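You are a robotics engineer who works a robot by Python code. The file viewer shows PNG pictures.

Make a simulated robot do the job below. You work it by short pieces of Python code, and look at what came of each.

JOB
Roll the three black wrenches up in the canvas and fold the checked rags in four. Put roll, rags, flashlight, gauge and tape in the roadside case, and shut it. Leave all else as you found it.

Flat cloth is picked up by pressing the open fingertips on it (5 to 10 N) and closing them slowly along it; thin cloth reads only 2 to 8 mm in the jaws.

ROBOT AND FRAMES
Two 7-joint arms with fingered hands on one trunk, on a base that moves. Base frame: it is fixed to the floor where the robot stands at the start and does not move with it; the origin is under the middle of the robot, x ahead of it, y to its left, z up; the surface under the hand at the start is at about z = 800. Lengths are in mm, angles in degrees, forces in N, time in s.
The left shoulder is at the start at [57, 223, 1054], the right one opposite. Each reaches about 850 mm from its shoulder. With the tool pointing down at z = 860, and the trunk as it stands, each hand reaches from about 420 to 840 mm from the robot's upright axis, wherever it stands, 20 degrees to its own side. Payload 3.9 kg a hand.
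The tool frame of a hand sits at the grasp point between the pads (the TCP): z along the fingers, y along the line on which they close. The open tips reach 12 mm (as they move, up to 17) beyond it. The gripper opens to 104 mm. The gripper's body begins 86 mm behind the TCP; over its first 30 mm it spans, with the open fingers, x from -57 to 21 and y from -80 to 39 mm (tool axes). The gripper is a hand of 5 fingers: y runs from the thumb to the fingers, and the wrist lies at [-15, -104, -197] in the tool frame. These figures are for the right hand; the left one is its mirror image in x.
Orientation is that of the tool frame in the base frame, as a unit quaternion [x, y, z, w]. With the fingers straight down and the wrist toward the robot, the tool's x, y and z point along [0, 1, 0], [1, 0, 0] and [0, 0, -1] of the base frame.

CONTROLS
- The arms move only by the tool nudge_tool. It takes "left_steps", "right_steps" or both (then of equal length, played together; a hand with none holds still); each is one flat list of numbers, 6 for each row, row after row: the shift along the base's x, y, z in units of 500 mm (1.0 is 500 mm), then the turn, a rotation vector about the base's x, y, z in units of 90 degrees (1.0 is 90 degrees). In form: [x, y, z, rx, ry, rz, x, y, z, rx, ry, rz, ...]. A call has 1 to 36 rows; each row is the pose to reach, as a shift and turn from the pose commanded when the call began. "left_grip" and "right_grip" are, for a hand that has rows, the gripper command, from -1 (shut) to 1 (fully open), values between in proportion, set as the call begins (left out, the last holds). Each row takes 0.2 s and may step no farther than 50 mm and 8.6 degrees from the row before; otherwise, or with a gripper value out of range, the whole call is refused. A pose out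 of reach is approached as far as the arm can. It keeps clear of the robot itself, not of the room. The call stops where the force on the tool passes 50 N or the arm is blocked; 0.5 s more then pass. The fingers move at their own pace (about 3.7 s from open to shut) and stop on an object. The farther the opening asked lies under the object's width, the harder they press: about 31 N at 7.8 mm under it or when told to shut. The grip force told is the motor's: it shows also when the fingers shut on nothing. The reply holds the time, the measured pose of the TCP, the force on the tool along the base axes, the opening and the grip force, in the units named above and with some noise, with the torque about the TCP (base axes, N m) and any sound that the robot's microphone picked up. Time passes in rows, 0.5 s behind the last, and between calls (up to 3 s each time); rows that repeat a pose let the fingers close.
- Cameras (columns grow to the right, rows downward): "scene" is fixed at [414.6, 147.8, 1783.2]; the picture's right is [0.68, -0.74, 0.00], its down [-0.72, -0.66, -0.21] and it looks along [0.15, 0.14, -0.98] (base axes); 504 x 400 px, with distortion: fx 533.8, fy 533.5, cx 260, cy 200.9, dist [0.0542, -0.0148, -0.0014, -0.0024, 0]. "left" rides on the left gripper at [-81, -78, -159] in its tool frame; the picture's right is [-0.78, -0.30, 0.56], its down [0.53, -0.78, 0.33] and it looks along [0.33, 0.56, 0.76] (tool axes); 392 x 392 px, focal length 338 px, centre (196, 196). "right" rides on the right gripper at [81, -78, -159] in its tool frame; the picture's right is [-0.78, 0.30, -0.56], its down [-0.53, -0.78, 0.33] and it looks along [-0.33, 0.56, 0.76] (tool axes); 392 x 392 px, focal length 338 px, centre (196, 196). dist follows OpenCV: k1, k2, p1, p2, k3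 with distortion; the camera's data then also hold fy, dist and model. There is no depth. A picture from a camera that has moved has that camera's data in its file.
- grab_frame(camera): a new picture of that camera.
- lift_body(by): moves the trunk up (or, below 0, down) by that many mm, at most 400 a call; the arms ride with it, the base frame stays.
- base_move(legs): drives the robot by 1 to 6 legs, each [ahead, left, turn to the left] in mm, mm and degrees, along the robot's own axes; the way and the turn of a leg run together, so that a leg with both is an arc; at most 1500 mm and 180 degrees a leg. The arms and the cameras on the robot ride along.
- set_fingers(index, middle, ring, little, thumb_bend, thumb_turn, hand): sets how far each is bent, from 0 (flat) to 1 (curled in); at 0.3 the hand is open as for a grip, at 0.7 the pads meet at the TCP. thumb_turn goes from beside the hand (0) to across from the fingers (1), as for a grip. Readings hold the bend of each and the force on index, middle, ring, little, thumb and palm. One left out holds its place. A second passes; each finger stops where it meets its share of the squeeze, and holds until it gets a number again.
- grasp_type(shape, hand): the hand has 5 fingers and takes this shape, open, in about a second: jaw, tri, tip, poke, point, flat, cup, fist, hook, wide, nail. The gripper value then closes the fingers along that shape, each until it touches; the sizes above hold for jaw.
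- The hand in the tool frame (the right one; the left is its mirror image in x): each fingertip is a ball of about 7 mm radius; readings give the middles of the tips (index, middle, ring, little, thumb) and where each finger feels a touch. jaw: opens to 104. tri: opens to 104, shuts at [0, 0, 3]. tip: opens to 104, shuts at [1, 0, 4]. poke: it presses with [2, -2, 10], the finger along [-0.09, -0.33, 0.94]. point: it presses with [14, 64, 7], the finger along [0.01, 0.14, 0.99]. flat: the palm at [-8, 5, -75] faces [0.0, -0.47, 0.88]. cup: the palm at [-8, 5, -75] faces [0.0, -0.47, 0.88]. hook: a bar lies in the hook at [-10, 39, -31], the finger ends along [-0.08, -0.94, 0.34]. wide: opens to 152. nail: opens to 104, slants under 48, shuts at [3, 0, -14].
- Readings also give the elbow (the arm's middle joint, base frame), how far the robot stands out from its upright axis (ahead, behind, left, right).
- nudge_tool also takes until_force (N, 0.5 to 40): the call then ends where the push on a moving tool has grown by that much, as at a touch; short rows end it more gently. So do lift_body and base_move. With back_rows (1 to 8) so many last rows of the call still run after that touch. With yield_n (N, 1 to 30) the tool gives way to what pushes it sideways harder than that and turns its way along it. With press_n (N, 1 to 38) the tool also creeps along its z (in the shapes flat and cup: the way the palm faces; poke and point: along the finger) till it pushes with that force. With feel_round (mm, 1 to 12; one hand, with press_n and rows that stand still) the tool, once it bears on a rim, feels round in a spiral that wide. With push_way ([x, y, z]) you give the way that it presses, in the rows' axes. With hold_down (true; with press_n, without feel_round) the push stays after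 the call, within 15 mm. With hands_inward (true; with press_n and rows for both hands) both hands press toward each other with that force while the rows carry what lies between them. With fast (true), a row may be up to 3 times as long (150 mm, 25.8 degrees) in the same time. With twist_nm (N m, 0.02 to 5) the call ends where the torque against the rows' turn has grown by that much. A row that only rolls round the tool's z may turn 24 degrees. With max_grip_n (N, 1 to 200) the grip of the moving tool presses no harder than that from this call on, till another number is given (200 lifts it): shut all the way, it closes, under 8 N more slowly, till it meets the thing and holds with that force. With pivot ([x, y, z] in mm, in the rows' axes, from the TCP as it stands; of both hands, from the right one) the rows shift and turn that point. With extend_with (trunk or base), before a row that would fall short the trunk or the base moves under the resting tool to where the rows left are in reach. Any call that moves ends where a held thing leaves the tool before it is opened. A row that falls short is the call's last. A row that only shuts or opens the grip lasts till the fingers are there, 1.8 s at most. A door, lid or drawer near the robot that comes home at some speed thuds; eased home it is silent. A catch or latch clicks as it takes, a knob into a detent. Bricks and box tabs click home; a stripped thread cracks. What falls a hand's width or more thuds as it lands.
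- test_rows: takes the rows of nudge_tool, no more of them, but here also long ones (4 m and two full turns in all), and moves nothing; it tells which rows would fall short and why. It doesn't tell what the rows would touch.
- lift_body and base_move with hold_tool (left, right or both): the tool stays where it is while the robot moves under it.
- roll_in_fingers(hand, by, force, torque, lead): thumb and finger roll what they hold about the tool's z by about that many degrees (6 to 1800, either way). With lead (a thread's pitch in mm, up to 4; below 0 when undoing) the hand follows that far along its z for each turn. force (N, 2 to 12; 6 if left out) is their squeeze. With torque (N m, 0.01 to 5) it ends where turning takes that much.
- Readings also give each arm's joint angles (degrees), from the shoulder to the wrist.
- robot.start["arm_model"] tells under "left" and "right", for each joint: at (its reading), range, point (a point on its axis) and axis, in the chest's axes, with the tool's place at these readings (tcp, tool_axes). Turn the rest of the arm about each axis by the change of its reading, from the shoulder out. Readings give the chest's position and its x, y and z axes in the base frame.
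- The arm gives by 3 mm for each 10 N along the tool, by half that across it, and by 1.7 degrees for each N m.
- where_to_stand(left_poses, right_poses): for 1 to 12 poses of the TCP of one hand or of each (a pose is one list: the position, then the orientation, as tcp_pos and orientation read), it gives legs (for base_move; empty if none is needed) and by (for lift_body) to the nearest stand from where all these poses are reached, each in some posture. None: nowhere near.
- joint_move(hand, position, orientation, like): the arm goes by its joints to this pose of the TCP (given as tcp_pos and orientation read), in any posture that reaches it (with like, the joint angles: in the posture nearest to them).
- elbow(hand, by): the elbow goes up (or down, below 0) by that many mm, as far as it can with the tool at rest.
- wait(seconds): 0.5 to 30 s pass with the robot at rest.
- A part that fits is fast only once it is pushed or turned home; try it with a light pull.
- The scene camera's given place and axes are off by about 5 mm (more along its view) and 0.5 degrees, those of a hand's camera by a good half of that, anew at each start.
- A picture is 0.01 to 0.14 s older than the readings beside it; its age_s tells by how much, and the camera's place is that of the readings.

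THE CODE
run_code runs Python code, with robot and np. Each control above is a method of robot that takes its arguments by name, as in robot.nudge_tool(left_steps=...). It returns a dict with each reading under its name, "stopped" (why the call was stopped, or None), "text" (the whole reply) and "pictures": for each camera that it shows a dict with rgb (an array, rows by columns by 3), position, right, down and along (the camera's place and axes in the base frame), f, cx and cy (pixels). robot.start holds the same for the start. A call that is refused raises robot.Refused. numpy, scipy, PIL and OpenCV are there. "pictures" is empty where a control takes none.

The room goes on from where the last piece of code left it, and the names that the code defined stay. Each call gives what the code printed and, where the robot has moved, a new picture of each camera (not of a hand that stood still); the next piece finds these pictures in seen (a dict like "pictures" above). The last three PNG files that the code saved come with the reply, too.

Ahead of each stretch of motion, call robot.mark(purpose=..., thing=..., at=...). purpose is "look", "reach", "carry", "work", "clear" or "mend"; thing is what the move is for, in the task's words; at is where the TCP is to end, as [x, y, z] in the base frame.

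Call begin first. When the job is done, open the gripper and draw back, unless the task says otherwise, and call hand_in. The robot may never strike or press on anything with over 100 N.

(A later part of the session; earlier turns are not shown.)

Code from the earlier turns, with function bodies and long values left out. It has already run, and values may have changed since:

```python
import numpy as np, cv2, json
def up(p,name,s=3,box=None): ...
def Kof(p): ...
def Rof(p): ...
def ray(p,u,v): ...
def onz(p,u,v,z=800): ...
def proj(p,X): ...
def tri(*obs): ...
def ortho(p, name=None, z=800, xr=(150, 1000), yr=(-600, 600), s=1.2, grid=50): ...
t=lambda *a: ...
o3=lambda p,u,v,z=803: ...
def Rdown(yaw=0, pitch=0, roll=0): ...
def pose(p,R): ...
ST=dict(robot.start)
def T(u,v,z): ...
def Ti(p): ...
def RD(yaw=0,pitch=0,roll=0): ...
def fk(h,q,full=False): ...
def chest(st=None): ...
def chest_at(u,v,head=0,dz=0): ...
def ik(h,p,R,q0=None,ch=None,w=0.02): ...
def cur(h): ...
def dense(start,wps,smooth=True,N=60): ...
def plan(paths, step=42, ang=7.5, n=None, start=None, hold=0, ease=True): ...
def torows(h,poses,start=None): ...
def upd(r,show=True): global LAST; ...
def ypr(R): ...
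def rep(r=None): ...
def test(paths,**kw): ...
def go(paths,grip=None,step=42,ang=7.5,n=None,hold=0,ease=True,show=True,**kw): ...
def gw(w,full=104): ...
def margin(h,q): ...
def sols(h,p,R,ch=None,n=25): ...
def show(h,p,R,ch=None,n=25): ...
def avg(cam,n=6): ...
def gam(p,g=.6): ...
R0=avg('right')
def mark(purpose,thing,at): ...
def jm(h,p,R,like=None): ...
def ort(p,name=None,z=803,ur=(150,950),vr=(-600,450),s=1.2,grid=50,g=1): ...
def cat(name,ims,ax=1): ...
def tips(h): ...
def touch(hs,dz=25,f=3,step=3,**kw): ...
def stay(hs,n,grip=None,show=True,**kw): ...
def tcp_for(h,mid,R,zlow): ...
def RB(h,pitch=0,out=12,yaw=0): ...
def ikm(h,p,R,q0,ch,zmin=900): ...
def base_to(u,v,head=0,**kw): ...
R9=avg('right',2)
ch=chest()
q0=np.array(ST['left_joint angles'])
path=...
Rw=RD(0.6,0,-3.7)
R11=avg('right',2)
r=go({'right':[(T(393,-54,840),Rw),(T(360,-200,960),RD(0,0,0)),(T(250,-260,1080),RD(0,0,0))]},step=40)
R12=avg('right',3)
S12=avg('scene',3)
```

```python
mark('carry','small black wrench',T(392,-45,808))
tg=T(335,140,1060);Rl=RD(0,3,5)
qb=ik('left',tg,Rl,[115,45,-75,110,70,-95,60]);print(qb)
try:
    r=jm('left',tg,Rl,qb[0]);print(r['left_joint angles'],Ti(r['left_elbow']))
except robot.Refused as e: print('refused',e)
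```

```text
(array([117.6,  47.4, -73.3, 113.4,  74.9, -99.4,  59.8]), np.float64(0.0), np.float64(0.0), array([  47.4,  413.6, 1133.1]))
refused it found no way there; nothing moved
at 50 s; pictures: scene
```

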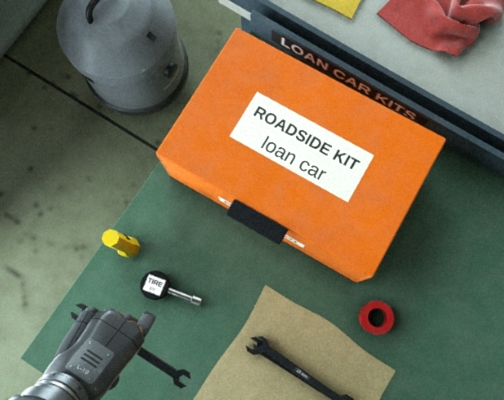

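```python
ch=chest();q0=np.array(ST['left_joint angles']);p0=Ti(cur('left')[0])
res=[]
for tgt in [(300,190,1030),(280,200,1030),(260,170,1020),(300,230,1040),(250,220,1000),(320,150,1000),(250,120,1000),(220,160,1020)]:
  for seed in ([60,55,-30,115,50,-105,50],[90,55,-55,115,60,-100,55],[120,55,-85,115,75,-90,60]):
    qb,e,a,el=ik('left',T(*tgt),Rl,seed,ch)
    if e>1: continue
    F=[fk('left',q0+(qb-q0)*s) for s in np.linspace(0,1,21)]
    pth=np.array([Ti(ch[0]+ch[1]@f[0]) for f in F])
    d=np.array(tgt)-p0;tt=np.clip((pth-p0)@d/(d@d),0,1);dev=np.linalg.norm(pth-p0-np.outer(tt,d),axis=1).max()
    ends=np.array([Ti(ch[0]+ch[1]@(f[0]+f[1]@np.array([s,0,-10.]))) for f in F for s in(-90,0,90)])
    fl=np.linalg.norm(ends-[406,331,935],axis=1).min()
    print(tgt,qb.round(0),'dev',dev.round(0),'sink',(min(p0[2],tgt[2])-pth[:,2].min()).round(0),'flash',fl.round(0),'vmax',pth[:,1].max().round(0))
```

```text
(300, 190, 1030) [  91.   51.  -42.  124.   67. -113.   52.] dev 194.0 sink 39.0 flash 144.0 vmax 379.0
(300, 190, 1030) [  97.   55.  -51.  124.   70. -108.   55.] dev 190.0 sink 35.0 flash 144.0 vmax 375.0
(300, 190, 1030) [123.  61. -82. 124.  78. -92.  59.] dev 185.0 sink 30.0 flash 139.0 vmax 370.0
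(280, 200, 1030) [  91.   55.  -41.  127.   70. -113.   54.] dev 173.0 sink 32.0 flash 161.0 vmax 370.0
(280, 200, 1030) [  97.   58.  -49.  127.   73. -108.   55.] dev 170.0 sink 29.0 flash 161.0 vmax 367.0
(280, 200, 1030) [124.  64. -81. 127.  80. -93.  59.] dev 168.0 sink 26.0 flash 156.0 vmax 365.0
(260, 170, 1020) [  96.   53.  -48.  132.   73. -113.   63.] dev 182.0 sink 31.0 flash 172.0 vmax 357.0
(260, 170, 1020) [  98.   54.  -50.  132.   73. -111.   63.] dev 182.0 sink 30.0 flash 172.0 vmax 356.0
(260, 170, 1020) [125.  61. -81. 132.  80. -95.  67.] dev 176.0 sink 22.0 flash 167.0 vmax 352.0
(300, 230, 1040) [  87.   55.  -35.  122.   67. -113.   45.] dev 163.0 sink 33.0 flash 151.0 vmax 386.0
(300, 230, 1040) [  97.   61.  -48.  122.   72. -105.   48.] dev 159.0 sink 30.0 flash 153.0 vmax 382.0
(300, 230, 1040) [124.  67. -81. 122.  80. -91.  51.] dev 156.0 sink 30.0 flash 149.0 vmax 379.0
(250, 220, 1000) [  78.   60.  -30.  135.   70. -113.   53.] dev 140.0 sink 14.0 flash 178.0 vmax 357.0
(250, 220, 1000) [  92.   68.  -48.  135.   75. -103.   56.] dev 140.0 sink 10.0 flash 177.0 vmax 354.0
(250, 220, 1000) [122.  73. -82. 135.  79. -91.  59.] dev 147.0 sink 10.0 flash 174.0 vmax 361.0
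(320, 150, 1000) [  88.   44.  -46.  123.   59. -113.   55.] dev 211.0 sink 42.0 flash 115.0 vmax 385.0
(320, 150, 1000) [  95.   48.  -55.  123.   63. -107.   59.] dev 203.0 sink 37.0 flash 115.0 vmax 379.0
(320, 150, 1000) [120.  54. -85. 123.  73. -90.  66.] dev 190.0 sink 27.0 flash 116.0 vmax 369.0
(250, 120, 1000) [ 101.   46.  -58.  135.   72. -113.   75.] dev 181.0 sink 32.0 flash 165.0 vmax 349.0
(250, 120, 1000) [ 101.   46.  -58.  135.   72. -113.   75.] dev 181.0 sink 32.0 flash 165.0 vmax 349.0
(250, 120, 1000) [123.  52. -83. 135.  78. -97.  79.] dev 168.0 sink 17.0 flash 167.0 vmax 341.0
(220, 160, 1020) [ 103.   55.  -52.  139.   80. -113.   72.] dev 166.0 sink 24.0 flash 181.0 vmax 337.0
(220, 160, 1020) [ 103.   55.  -52.  139.   80. -113.   72.] dev 166.0 sink 24.0 flash 181.0 vmax 337.0
(220, 160, 1020) [127.  61. -80. 139.  85. -98.  74.] dev 163.0 sink 15.0 flash 181.0 vmax 337.0
at 50 s; pictures: none, as the robot has not moved
```

```python
tg=T(260,120,990)
qb=ik('left',tg,Rl,[123,52,-84,134,77,-95,78]);print(qb)
try:
    r=jm('left',tg,Rl,qb[0]);print(r['left_joint angles'],Ti(r['left_elbow']))
    L13=avg('left',3);ort(L13,'b.png',z=801,ur=(100,600),vr=(-200,420),s=1.6)
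    path={'left':[(T(365,-20,890),RD(-1,3,5)),(T(392,-44,823),RD(-1,3,5))]}
    r=test(path,step=34)
    if 'every row' in r['text']:
        r=go(path,step=34);print(r['left_joint angles'],tips('left')[[0,4]])
        L14=avg('left',3);zt=cur('left')[0][2]+12.3
        cat('a.png',[ort(L14,z=z,ur=(350,430),vr=(-180,80),s=4,grid=10,g=.6) for z in (815,zt)],0)
except robot.Refused as e: print('refused',e)
```

```text
(array([122.2,  51.7, -84.9, 134.1,  75.9, -95.1,  78.6]), np.float64(0.0), np.float64(0.0), array([  23.6,  425.9, 1140.6]))
refused it found no way there; nothing moved
at 50 s; pictures: scene
```

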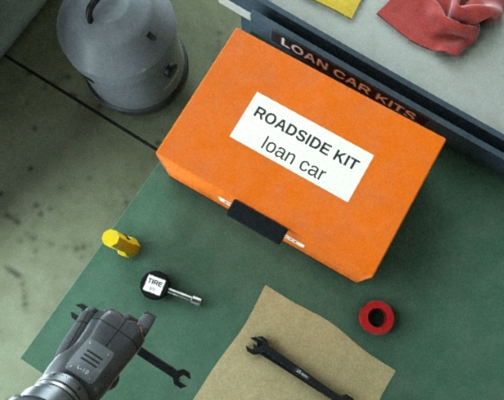

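```python
done=False
for tgt,seed in [((280,200,1010),[100,60,-55,128,73,-103,56]),((250,220,1000),[92,68,-48,135,75,-103,56]),((290,260,1040),[95,65,-48,122,72,-103,48]),((280,300,1050),[90,72,-40,122,72,-103,45])]:
    qb=ik('left',T(*tgt),Rl,seed)
    try:
        r=jm('left',T(*tgt),Rl,qb[0]);print(tgt,r['left_joint angles'],Ti(r['left_elbow']));done=True;break
    except robot.Refused as e: print(tgt,qb[0].round(0),'refused',e)
```

```text
(280, 200, 1010) [  99.   61.  -55.  129.   72. -103.   57.] refused it found no way there; nothing moved
(250, 220, 1000) [  92.   68.  -48.  135.   75. -103.   56.] refused it found no way there; nothing moved
(290, 260, 1040) [  95.   67.  -47.  122.   75. -102.   44.] refused it found no way there; nothing moved
(280, 300, 1050) [  90.   72.  -39.  120.   77. -102.   37.] refused it found no way there; nothing moved
at 50 s; pictures: scene
```

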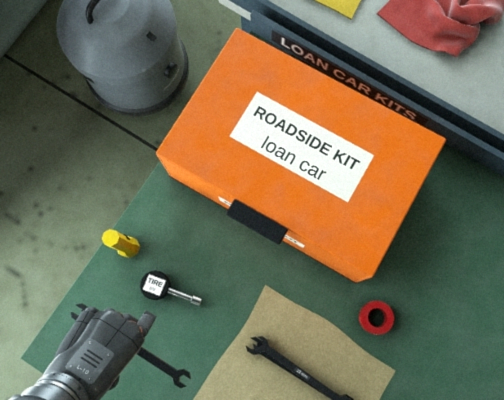

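```python
ch=chest()
for tgt in [(260,340,1020),(260,380,1010),(240,350,1000),(220,340,1000),(200,320,1000),(230,360,990)]:
    # posture with j2 = 90 exactly
    c,A=ch;pl=A.T@(T(*tgt)-c);Rq=A.T@Rl.as_matrix()
    best=None
    q,e,a,el=ik('left',T(*tgt),Rl,ST['left_joint angles'],ch)
    P_,B,pts=fk('left',q,True);s,w_=pts[1],pts[5];d=w_-s;D=np.linalg.norm(d)
    half=np.degrees(np.arccos((328**2+D*D-303**2)/(2*328*D)));angp=np.degrees(np.arccos(d[1]/D))
    print(tgt,q.round(0),'pole',angp.round(1),'cone',half.round(1))
test({'left':[(T(230,350,1000),Rl)]})
```

```text
(260, 340, 1020) [-14.  93.  55. 123.  83. -84.  33.] pole 60.2 cone 54.1
(260, 380, 1010) [-17.  88.  58. 119.  82. -85.  25.] pole 54.2 cone 52.5
(240, 350, 1000) [-17.  86.  59. 127.  81. -87.  31.] pole 56.2 cone 55.7
(220, 340, 1000) [-17.  84.  62. 131.  82. -90.  33.] pole 56.0 cone 57.5
(200, 320, 1000) [-16.  84.  63. 136.  84. -93.  37.] pole 57.6 cone 59.5
(230, 360, 990) [-19.  83.  62. 128.  80. -88.  28.] pole 53.3 cone 56.2
6 rows: every row is in reach
left fingertips at the last pose, as now bent (base frame): [[172.0, 380.0, 1013.0], [158.0, 387.0, 1058.0], [152.0, 403.0, 1068.0], [149.0, 414.0, 1073.0], [151.0, 378.0, 1014.0]]
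at 50 s; pictures: scene
```

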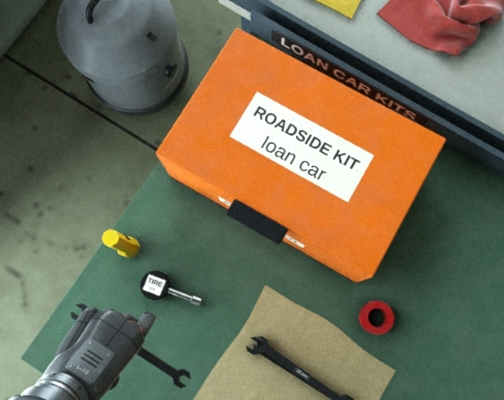

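```python
r=go({'left':[(T(228,350,1000),Rl)]},step=38);print(r['left_joint angles'],Ti(r['left_elbow']))
test({'left':[(T(280,130,950),Rl),(T(365,-20,890),RD(-1,3,5)),(T(392,-44,823),RD(-1,3,5))]},step=34)
```

```text
t 52.7 stopped: None
  L uvz [ 227.3  349.9 1000.2] ypr [-0.2  3.   4.8] F [-0.3, 0.0, -1.5] w 4.8 g 14.3 ff [11.1, 0.0, 0.1, 0.0, 11.2, 0.1]
  R uvz [ 249.8 -259.7 1080.9] ypr [ 0.4  0.2 -0. ] F [0.0, 0.0, 0.0] w 26.0 g 0.0 ff [0.0, 0.0, 0.0, 0.0, 0.0, 0.1]
   ["left joints allow a turn about the tool's z of: [200.0, -150.0]"]
[-2.5, 83.5, 47.9, 128.4, 81.2, -91.1, 30.3] [ -93.2  499.7 1029. ]
16 rows: every row is in reach
left fingertips at the last pose, as now bent (base frame): [[402.0, 22.0, 836.0], [388.0, 28.0, 881.0], [383.0, 44.0, 890.0], [380.0, 55.0, 895.0], [381.0, 20.0, 837.0]]
at 53 s; pictures: scene, left
```

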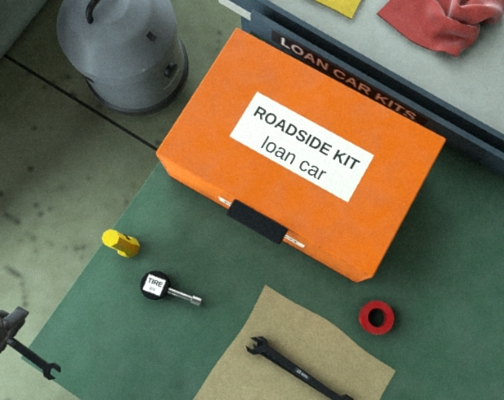

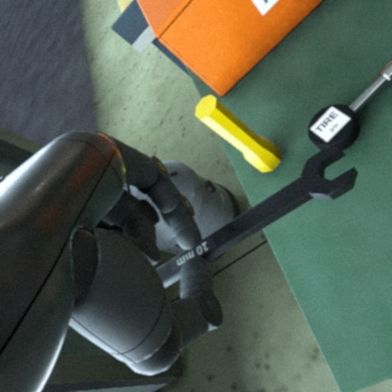

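```python
r=go({'left':[(T(240,70,985),Rl)]},step=40);print(r['left_joint angles'],Ti(r['left_elbow']))
L13=avg('left',3);ort(L13,'b.png',z=801,ur=(100,600),vr=(-200,420),s=1.6)
path={'left':[(T(365,-30,880),RD(-1,3,5)),(T(392,-44,823),RD(-1,3,5))]}
r=test(path,step=34)
if 'every row' in r['text']:
    r=go(path,step=34);print(r['left_joint angles'],tips('left')[[0,4]])
    L14=avg('left',3);zt=cur('left')[0][2]+12.3
    cat('a.png',[ort(L14,z=z,ur=(350,430),vr=(-180,80),s=4,grid=10,g=.6) for z in (815,zt)],0)
```

```text
t 55.6 stopped: None
  L uvz [240.2  70.  985.2] ypr [0.1 3.2 5.2] F [-0.3, 0.2, -1.8] w 4.6 g 14.2 ff [11.1, 0.1, 0.1, 0.0, 11.1, 0.0]
  R uvz [ 250.4 -261.  1080.5] ypr [0.4 0.1 0.1] F [0.0, 0.1, 0.1] w 26.0 g 0.0 ff [0.0, 0.0, 0.0, 0.0, 0.1, 0.0]
   ["left joints allow a turn about the tool's z of: [150.0, -10.0]"]
[-28.7, 143.0, 65.9, 135.1, 85.0, -75.5, 93.8] [  72.6  354.7 1263. ]
9 rows: left hand would fall short: row 3, 4, 5, 6, 7, 8, 9 (row 3: joint 2 at its end (1 is at the shoulder); short by 25.0 mm and 0.0 degrees; another posture of the arm reaches the last pose; with extend_with the robot looks for a place from which the rows are in reach)
left fingertips at the last pose, as now bent (base frame): [[402.0, 22.0, 835.0], [388.0, 29.0, 881.0], [383.0, 44.0, 890.0], [380.0, 56.0, 895.0], [381.0, 20.0, 837.0]]
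at 56 s; pictures: scene, left, b.png
```

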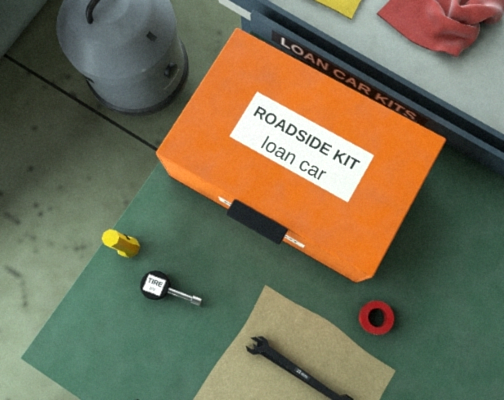

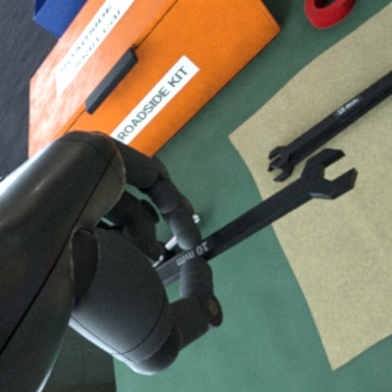

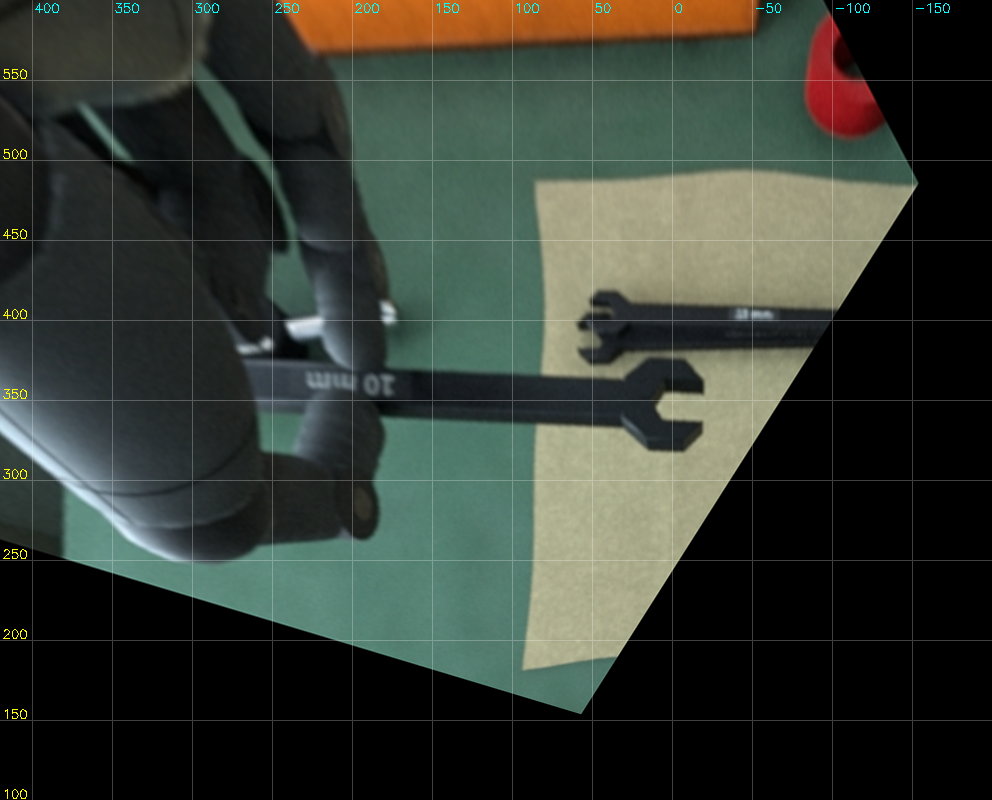

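```python
mark('mend','left arm posture, small black wrench',T(228,355,995))
r=go({'left':[(T(228,355,995),Rl)]},step=44);print(r['left_joint angles'],Ti(r['left_elbow']))
r=upd(robot.elbow(hand='left',by=-130));print(r['left_joint angles'],Ti(r['left_elbow']))
path={'left':[(T(285,170,930),Rl),(T(365,-20,870),RD(-1,3,5)),(T(392,-44,823),RD(-1,3,5))]}
r=test(path,step=36)
```

```text
t 57.8 stopped: None
  L uvz [228.1 356.5 994.8] ypr [0.1 3.1 5.1] F [-0.3, -0.3, -1.6] w 4.6 g 14.1 ff [10.8, 0.0, 0.0, 0.0, 11.0, 0.0]
  R uvz [ 249.8 -259.8 1080.9] ypr [ 0.3  0.2 -0. ] F [0.0, 0.1, 0.0] w 26.0 g 0.1 ff [0.0, 0.1, 0.0, 0.0, 0.0, 0.1]
   ["left joints allow a turn about the tool's z of: [200.0, -150.0]"]
[-13.6, 83.2, 57.4, 128.4, 80.4, -89.4, 29.5] [-100.4  499.  1029. ]
t 59.7 stopped: None
  L uvz [228.5 356.4 994.1] ypr [0.2 3.1 5.1] F [-0.3, 0.1, -1.3] w 4.6 g 14.1 ff [10.8, 0.1, 0.0, 0.1, 10.8, 0.0]
  R uvz [ 250.6 -259.9 1080.7] ypr [ 0.3 -0.   0. ] F [0.2, 0.1, 0.0] w 26.0 g 0.1 ff [0.0, 0.0, 0.0, 0.0, 0.0, 0.0]
   ['left hand out of reach, approached as far as the arm can: row 1']
[39.1, 61.7, 20.6, 128.4, 68.1, -115.1, 22.2] [-11.3 463.5 933. ]
15 rows: every row is in reach
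left fingertips at the last pose, as now bent (base frame): [[402.0, 20.0, 836.0], [388.0, 27.0, 882.0], [383.0, 43.0, 891.0], [380.0, 54.0, 896.0], [381.0, 18.0, 837.0]]
at 60 s; pictures: scene, left
```

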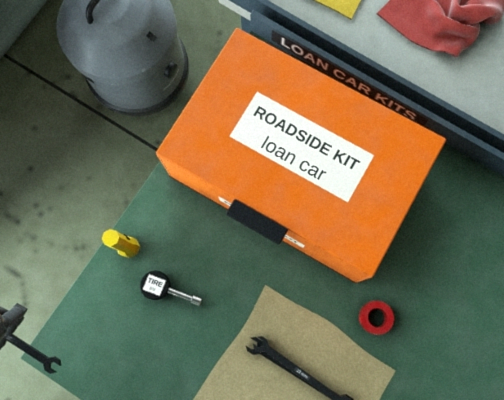

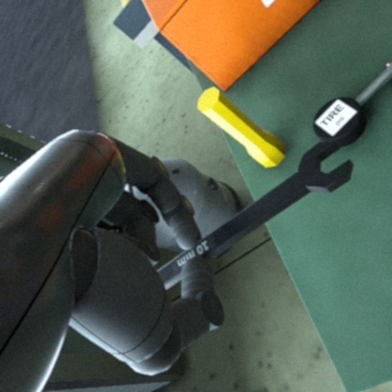

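```python
mark('carry','small black wrench',T(392,-45,808))
path={'left':[(T(285,170,935),Rl),(T(365,-20,875),RD(1,3,5)),(T(392,-44,826),RD(1,3,5))]}
r=go(path,step=36);print(r['left_joint angles'],Ti(r['left_elbow']),tips('left')[[0,4]])
L14=avg('left',3);S14=avg('scene',3);zt=cur('left')[0][2]+12.3
cat('a.png',[ort(L14,z=z,ur=(350,430),vr=(-180,80),s=4,grid=10,g=.6) for z in (815,zt)]+[ort(S14,z=zt,ur=(350,430),vr=(-180,80),s=4,grid=10,g=.6)],0)
up(gam(L14,.6),'b.png',2.5)
```

```text
t 63.0 stopped: None
  L uvz [392.  -45.9 825.6] ypr [0.7 2.7 4.9] F [-0.5, -0.2, -1.5] w 4.6 g 14.1 ff [10.8, 0.1, 0.1, 0.0, 10.8, 0.0]
  R uvz [ 250.6 -261.6 1080.2] ypr [0.4 0.1 0.1] F [0.1, 0.0, 0.0] w 26.0 g 0.1 ff [0.1, 0.0, 0.0, 0.0, 0.0, 0.0]
   ["left joints allow a turn about the tool's z of: [160.0, -120.0]"]
[87.5, 16.8, -82.0, 99.2, 39.4, -93.3, 76.7] [211.6 247.1 991. ] [[399.2 -51.7 838.5]
 [378.8 -50.9 839.3]]
at 63 s; pictures: scene, left, a.png, b.png
```

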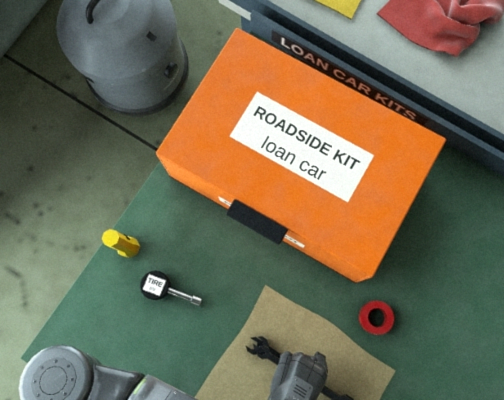

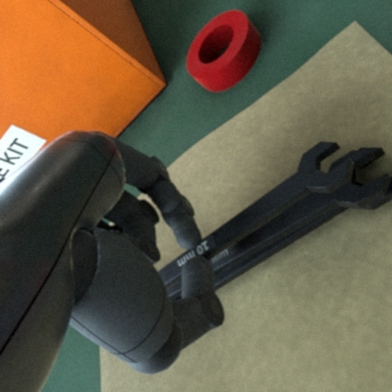

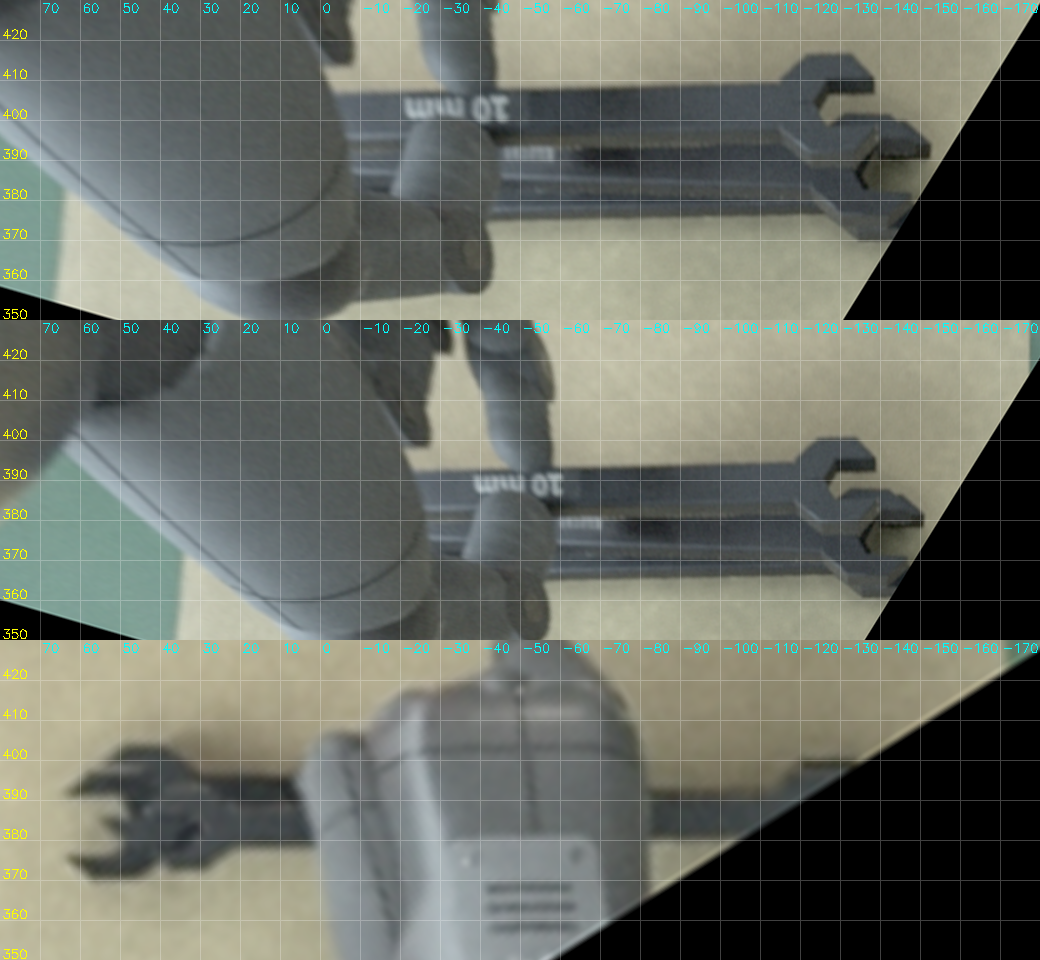

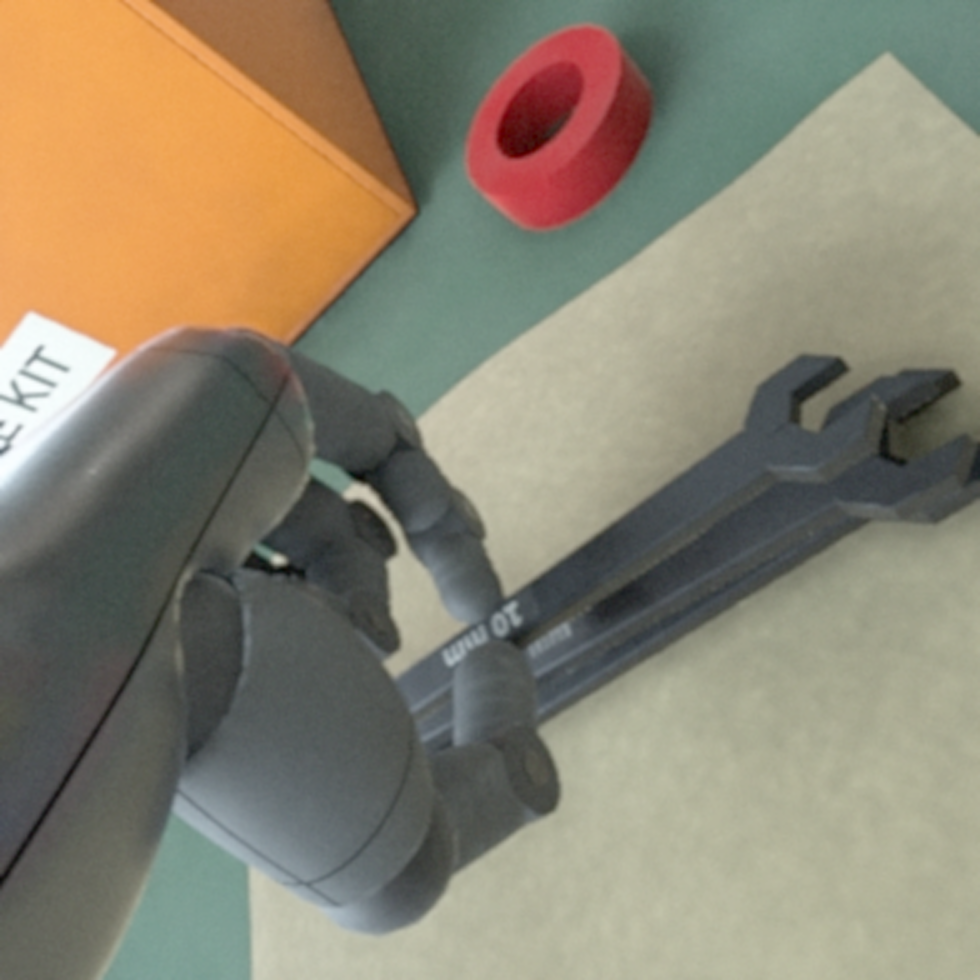

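```python
Rw=RD(-2,3,5)
r=go({'left':[(T(395,-45,816),Rw),(T(395,-45,802),Rw)]},step=3,ease=False,until_force=2.5);print(tips('left')[[0,4]])
L15=avg('left',3)
cat('a.png',[ort(L15,z=z,ur=(350,430),vr=(-180,80),s=4,grid=10,g=.6) for z in (820,)],0)
```

```text
t 65.1 stopped: stopped in row 8 (left hand): the force on the tool changed by as much as was asked; the commanded pose now lies on the row's line, as far along as the tool got
  L uvz [395.  -45.1 810.4] ypr [-1.8  2.8  5.2] F [-0.4, -0.1, -0.6] w 4.8 g 14.7 ff [11.7, 0.0, 0.0, 0.1, 11.7, 0.0]
  R uvz [ 250.9 -261.8 1079.8] ypr [0.3 0.  0.2] F [0.0, 0.0, 0.1] w 26.0 g 0.0 ff [0.1, 0.0, 0.0, 0.1, 0.1, 0.1]
   ["left joints allow a turn about the tool's z of: [160.0, -120.0]", "stopped in row 8 (left hand): the force on the tool changed by as much as was asked; the commanded pose now lies on the row's line, as far along as the tool got"]
[[402.1 -50.7 824.8]
 [381.6 -49.5 824.1]]
at 65 s; pictures: scene, left, a.png
```

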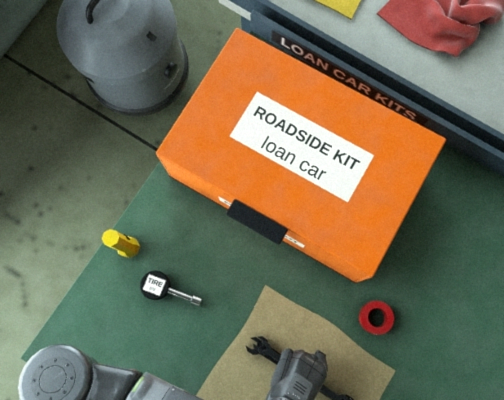

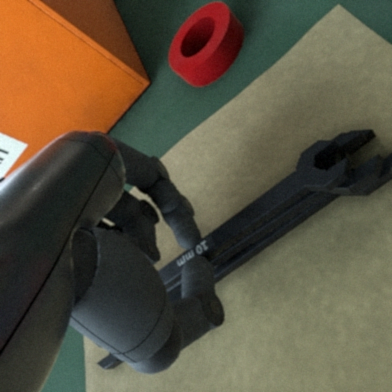

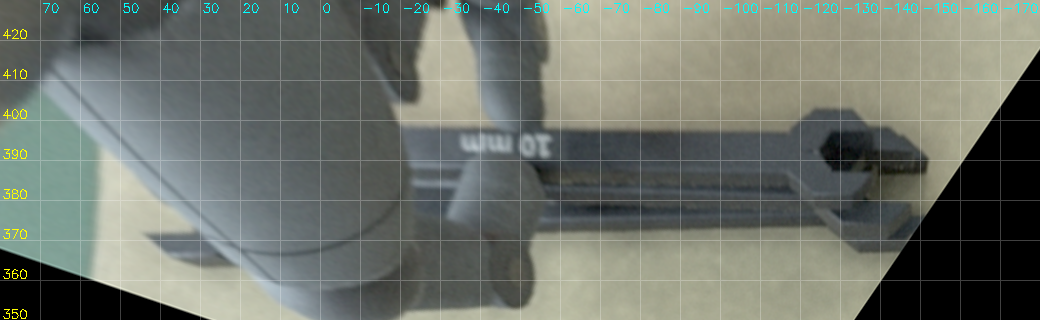

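```python
mark('clear','small black wrench',T(410,20,880))
p,R=cur('left')
r=go({'left':[(p+[0,0,-1.5],R)]},grip={'left':gw(24)},hold=1,show=False)
r=go({'left':[(p+[0,0,30],R),(T(405,10,890),RD(-20,0,0))]},step=25)
L16=avg('left',3);S16=avg('scene',4)
cat('a.png',[np.concatenate([ort(p,z=z,ur=(490,600),vr=(-160,-50),s=2.8,grid=10,g=.8) for p in (S16,R0,R9,L14,R12)],1) for z in (820,828)],0)
cat('b.png',[ort(p,z=z,ur=(330,510),vr=(-210,110),s=3,grid=20,g=.7) for p,z in ((S16,812),(L16,820))],0)
```

```text
t 67.9 stopped: None
  L uvz [405.6  10.1 891.1] ypr [-20.    0.5  -0.3] F [-0.3, -0.2, -0.4] w 25.2 g 0.0 ff [0.0, 0.0, 0.0, 0.0, 0.0, 0.1]
  R uvz [ 250.6 -261.5 1080.1] ypr [0.3 0.  0.2] F [-0.1, 0.1, -0.1] w 26.0 g 0.1 ff [0.0, 0.0, 0.0, 0.1, 0.0, 0.0]
   ["left joints allow a turn about the tool's z of: [130.0, -150.0]"]
at 68 s; pictures: scene, left, a.png, b.png
```

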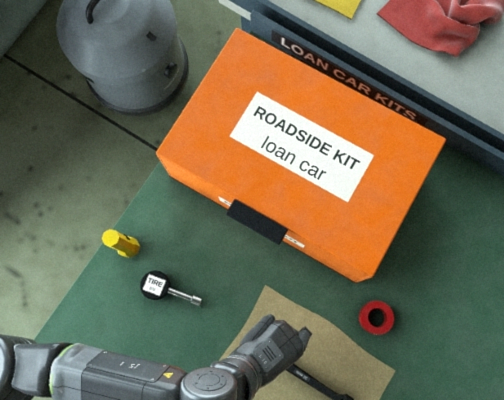

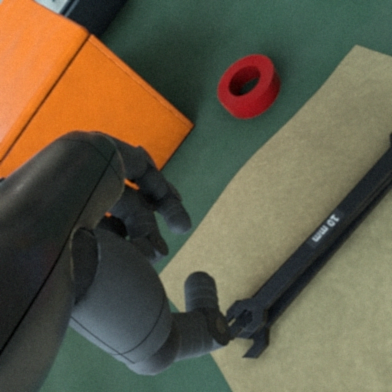

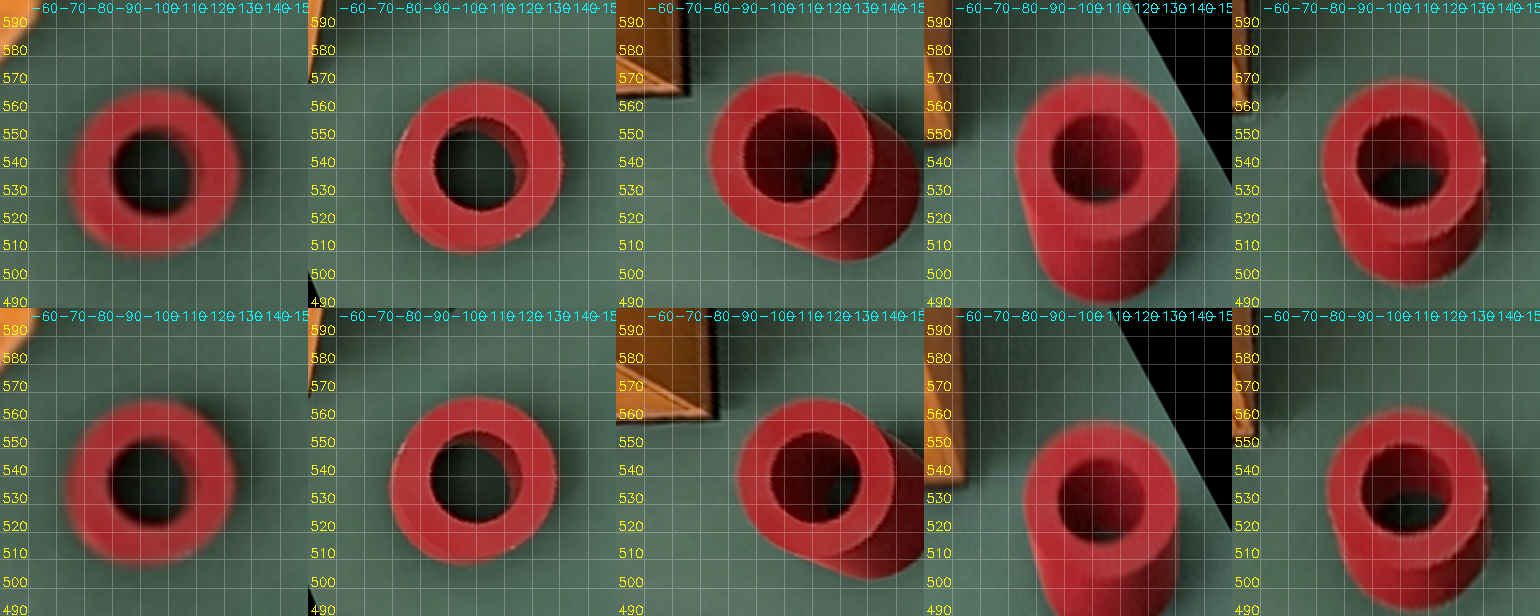

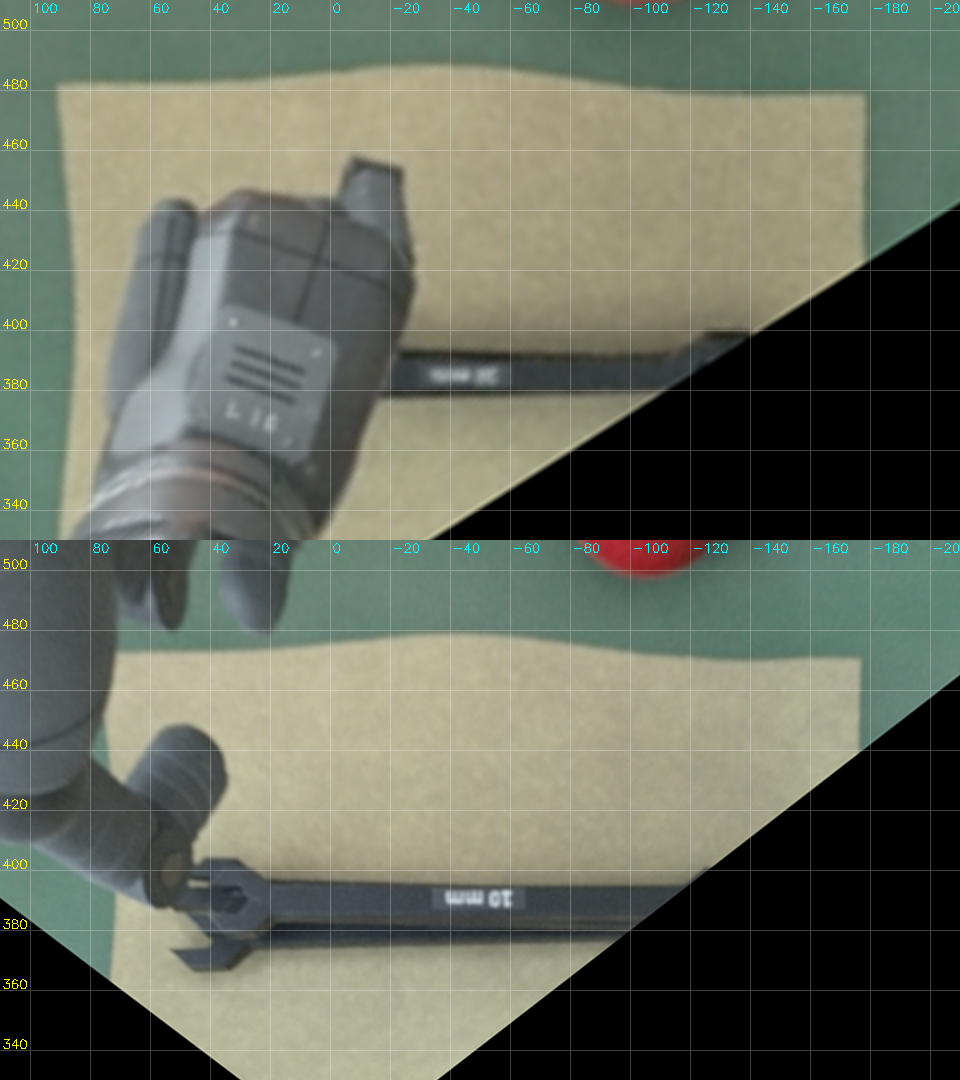

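```python
mark('reach','canvas far corners',T(469,-150,805))
r=upd(robot.grasp_type(shape='tri',hand='left'),False);r=upd(robot.grasp_type(shape='tri',hand='right'),False)
RLc=RD(-88,0,2);RRc=RD(88,0,-2)
path={'left':[(T(450,40,870),RD(-65,0,2)),(T(470,48,822),RLc)],'right':[(T(420,-175,900),RD(65,0,-2)),(T(467,-151,822),RRc)]}
r=test(path)
if 'every row' in r['text']:
    r=go(path,grip={'left':gw(36),'right':gw(36)},hold=1)
    for h in('left','right'): print(r[h+'_joint angles'],Ti(r[h+'_elbow']));print(tips(h));print(r[h+'_fingertips'])
    up(avg('right',2),'a.png',2.5);up(avg('left',2),'b.png',2.5)
```

```text
13 rows: every row is in reach
left fingertips at the last pose, as now bent (base frame): [[457.0, 75.0, 817.0], [475.0, 76.0, 818.0], [475.0, 143.0, 878.0], [485.0, 146.0, 885.0], [441.0, 190.0, 821.0]]
right fingertips at the last pose, as now bent (base frame): [[469.0, -7.0, 819.0], [487.0, -5.0, 818.0], [510.0, -67.0, 879.0], [522.0, -68.0, 885.0], [494.0, -122.0, 821.0]]
t 73.9 stopped: None
  L uvz [469.7  48.7 821.3] ypr [-88.1  -0.    2. ] F [-0.6, 0.1, -0.2] w 36.3 g 0.0 ff [0.1, 0.0, 0.1, 0.0, 0.1, 0.1]
  R uvz [ 466.8 -149.2  822.4] ypr [87.8 -0.  -2.2] F [0.0, 0.1, 0.0] w 35.3 g 0.2 ff [0.0, 0.1, 0.0, 0.0, 0.1, 0.0]
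   ["left joints allow a turn about the tool's z of: [30.0, -190.0]", "right joints allow a turn about the tool's z of: [200.0, -30.0]"]
[85.2, 23.1, -65.0, 56.5, 99.1, -77.4, -60.9] [199.8 282.8 985. ]
[[462.3  23.6 817. ]
 [480.1  23.9 817.4]
 [492.2  56.4 877.7]
 [503.2  58.5 884.7]
 [468.5  75.1 818.2]]
[[-8.3, 24.9, 4.0], [9.5, 25.1, 4.2], [24.7, -7.0, -55.6], [36.0, -8.7, -62.2], [-0.4, -26.4, 3.1]]
[95.0, 25.5, -86.9, 57.8, 117.1, -67.6, -63.2] [ 200.2 -397.2 1031. ]
[[ 460.2 -124.3  817.7]
 [ 476.9 -123.3  818.4]
 [ 489.5 -156.9  878.5]
 [ 501.3 -158.4  884.5]
 [ 466.1 -173.9  819.6]]
[[7.7, 24.6, 4.4], [-9.0, 26.2, 4.3], [-25.1, -6.9, -55.2], [-37.2, -8.0, -60.7], [-0.2, -24.7, 2.8]]
at 74 s; pictures: scene, right, left, a.png, b.png
```

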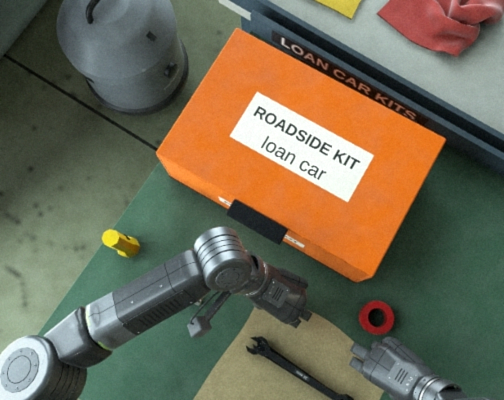

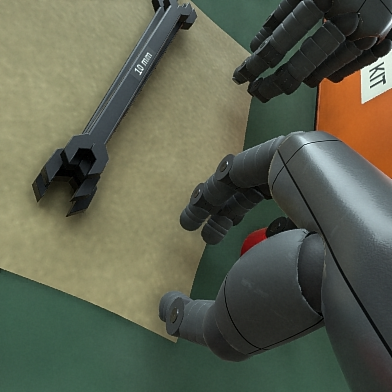

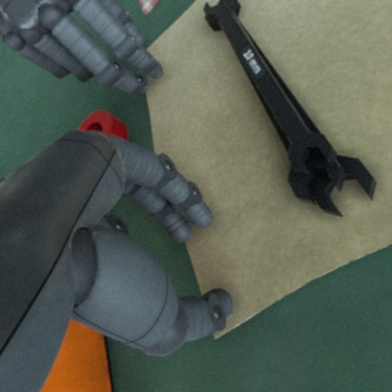

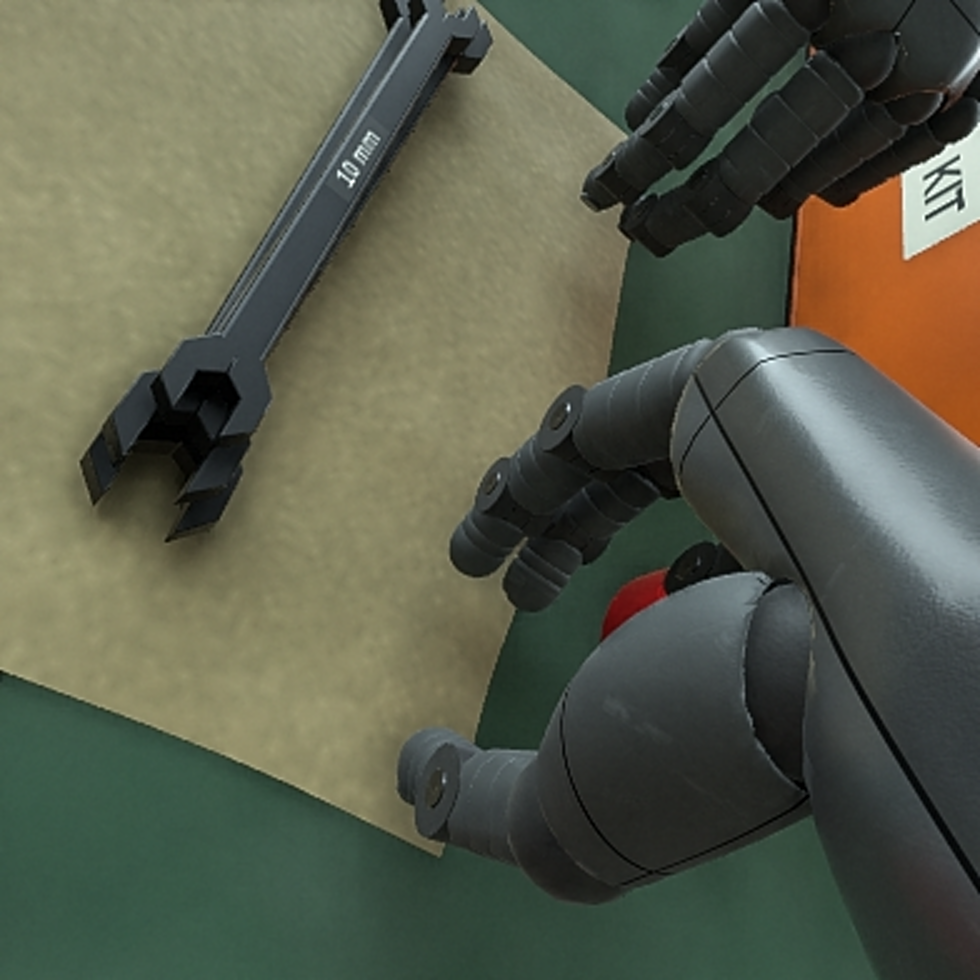

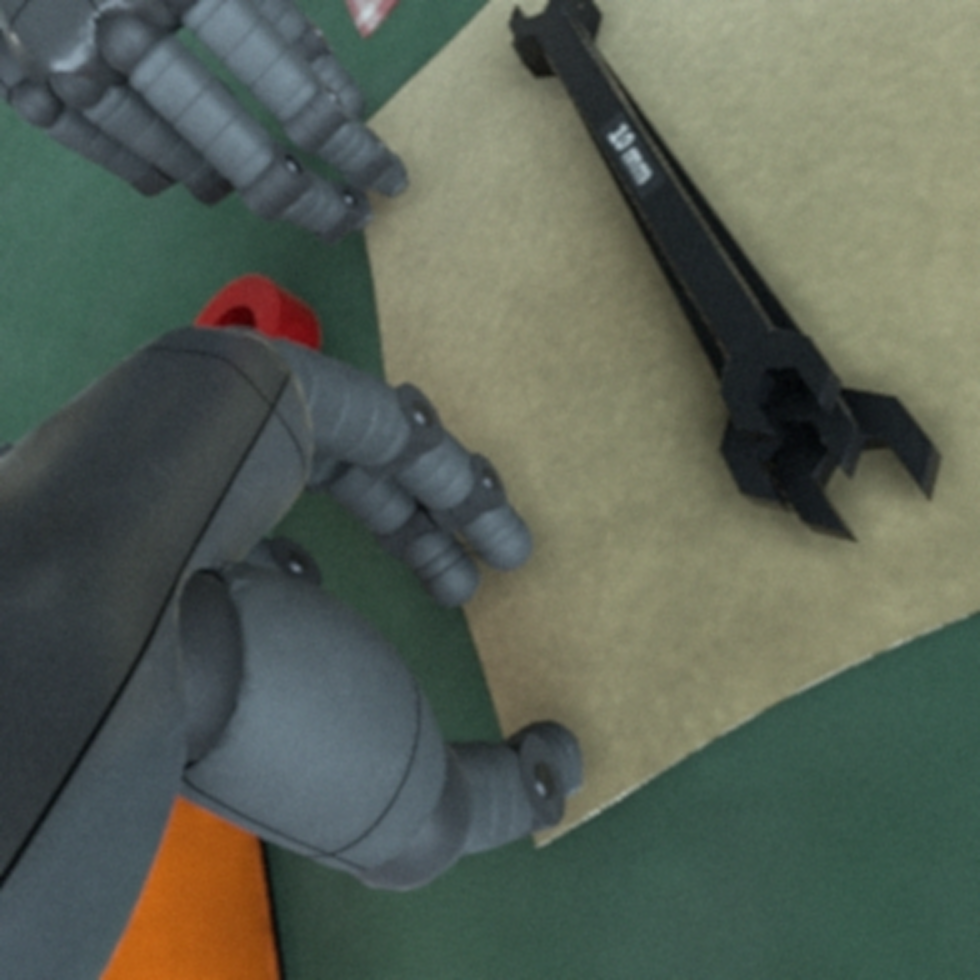

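```python
mark('work','canvas: fold its far edge over the wrenches',T(362,-134,826))
RLc=RD(-88,1.5,1);RRc=RD(88,1.5,-1)
r=go({'left':[(T(470,48,812.5),RLc)],'right':[(T(467.5,-150,812.5),RRc)]},step=6,show=False)
r=stay(['left','right'],4,press_n=7)
for h in('left','right'): print(tips(h)[[0,1,4]])
r=go({'left':[(cur('left')[0]+T(-2,-17,0),cur('left')[1])],'right':[(cur('right')[0]+T(-2,17,0),cur('right')[1])]},grip={'left':-1,'right':-1},n=7,ease=False,hold=3,press_n=7,max_grip_n=22)
for h in('left','right'): print(tips(h)[[0,1,4]])
up(avg('right',2),'a.png',2.5);up(avg('left',2),'b.png',2.5)
```

```text
t 75.8 stopped: None
  L uvz [469.9  47.7 813.1] ypr [-88.1   1.1   1.4] F [-0.8, 0.1, 8.0] w 35.7 g 0.0 ff [0.0, 0.0, 0.1, 0.1, 3.1, 0.1]
  R uvz [ 467.  -149.9  812.8] ypr [88.3  1.4 -1. ] F [-1.0, -0.4, 7.9] w 36.8 g 0.2 ff [0.0, 0.0, 0.1, 0.0, 0.0, 0.1]
   ["left joints allow a turn about the tool's z of: [30.0, -190.0]", "right joints allow a turn about the tool's z of: [200.0, -30.0]"]
[[462.5  22.5 809.4]
 [480.3  22.9 809.6]
 [468.7  74.1 809.5]]
[[ 460.1 -125.   808.9]
 [ 476.9 -123.9  809.3]
 [ 465.9 -176.2  809. ]]
t 78.3 stopped: None
  L uvz [469.8  31.4 813.1] ypr [-88.1   1.3   1.5] F [0.2, 1.0, 6.3] w 0.0 g 21.8 ff [0.0, 0.0, 0.0, 0.0, 0.1, 0.0]
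  R uvz [ 465.6 -132.7  813.1] ypr [88.3  1.6 -1. ] F [-1.8, -1.0, 7.9] w 0.0 g 22.0 ff [0.0, 0.1, 0.1, 0.0, 0.0, 0.0]
   ["left joints allow a turn about the tool's z of: [30.0, -190.0]", "right joints allow a turn about the tool's z of: [190.0, -30.0]"]
[[460.5  31.2 809.8]
 [476.3  31.5 809.2]
 [469.1  36.7 809.3]]
[[ 456.3 -134.3  810.1]
 [ 472.3 -130.5  808.4]
 [ 465.7 -142.7  809.2]]
at 79 s; pictures: scene, right, left, a.png, b.png
```

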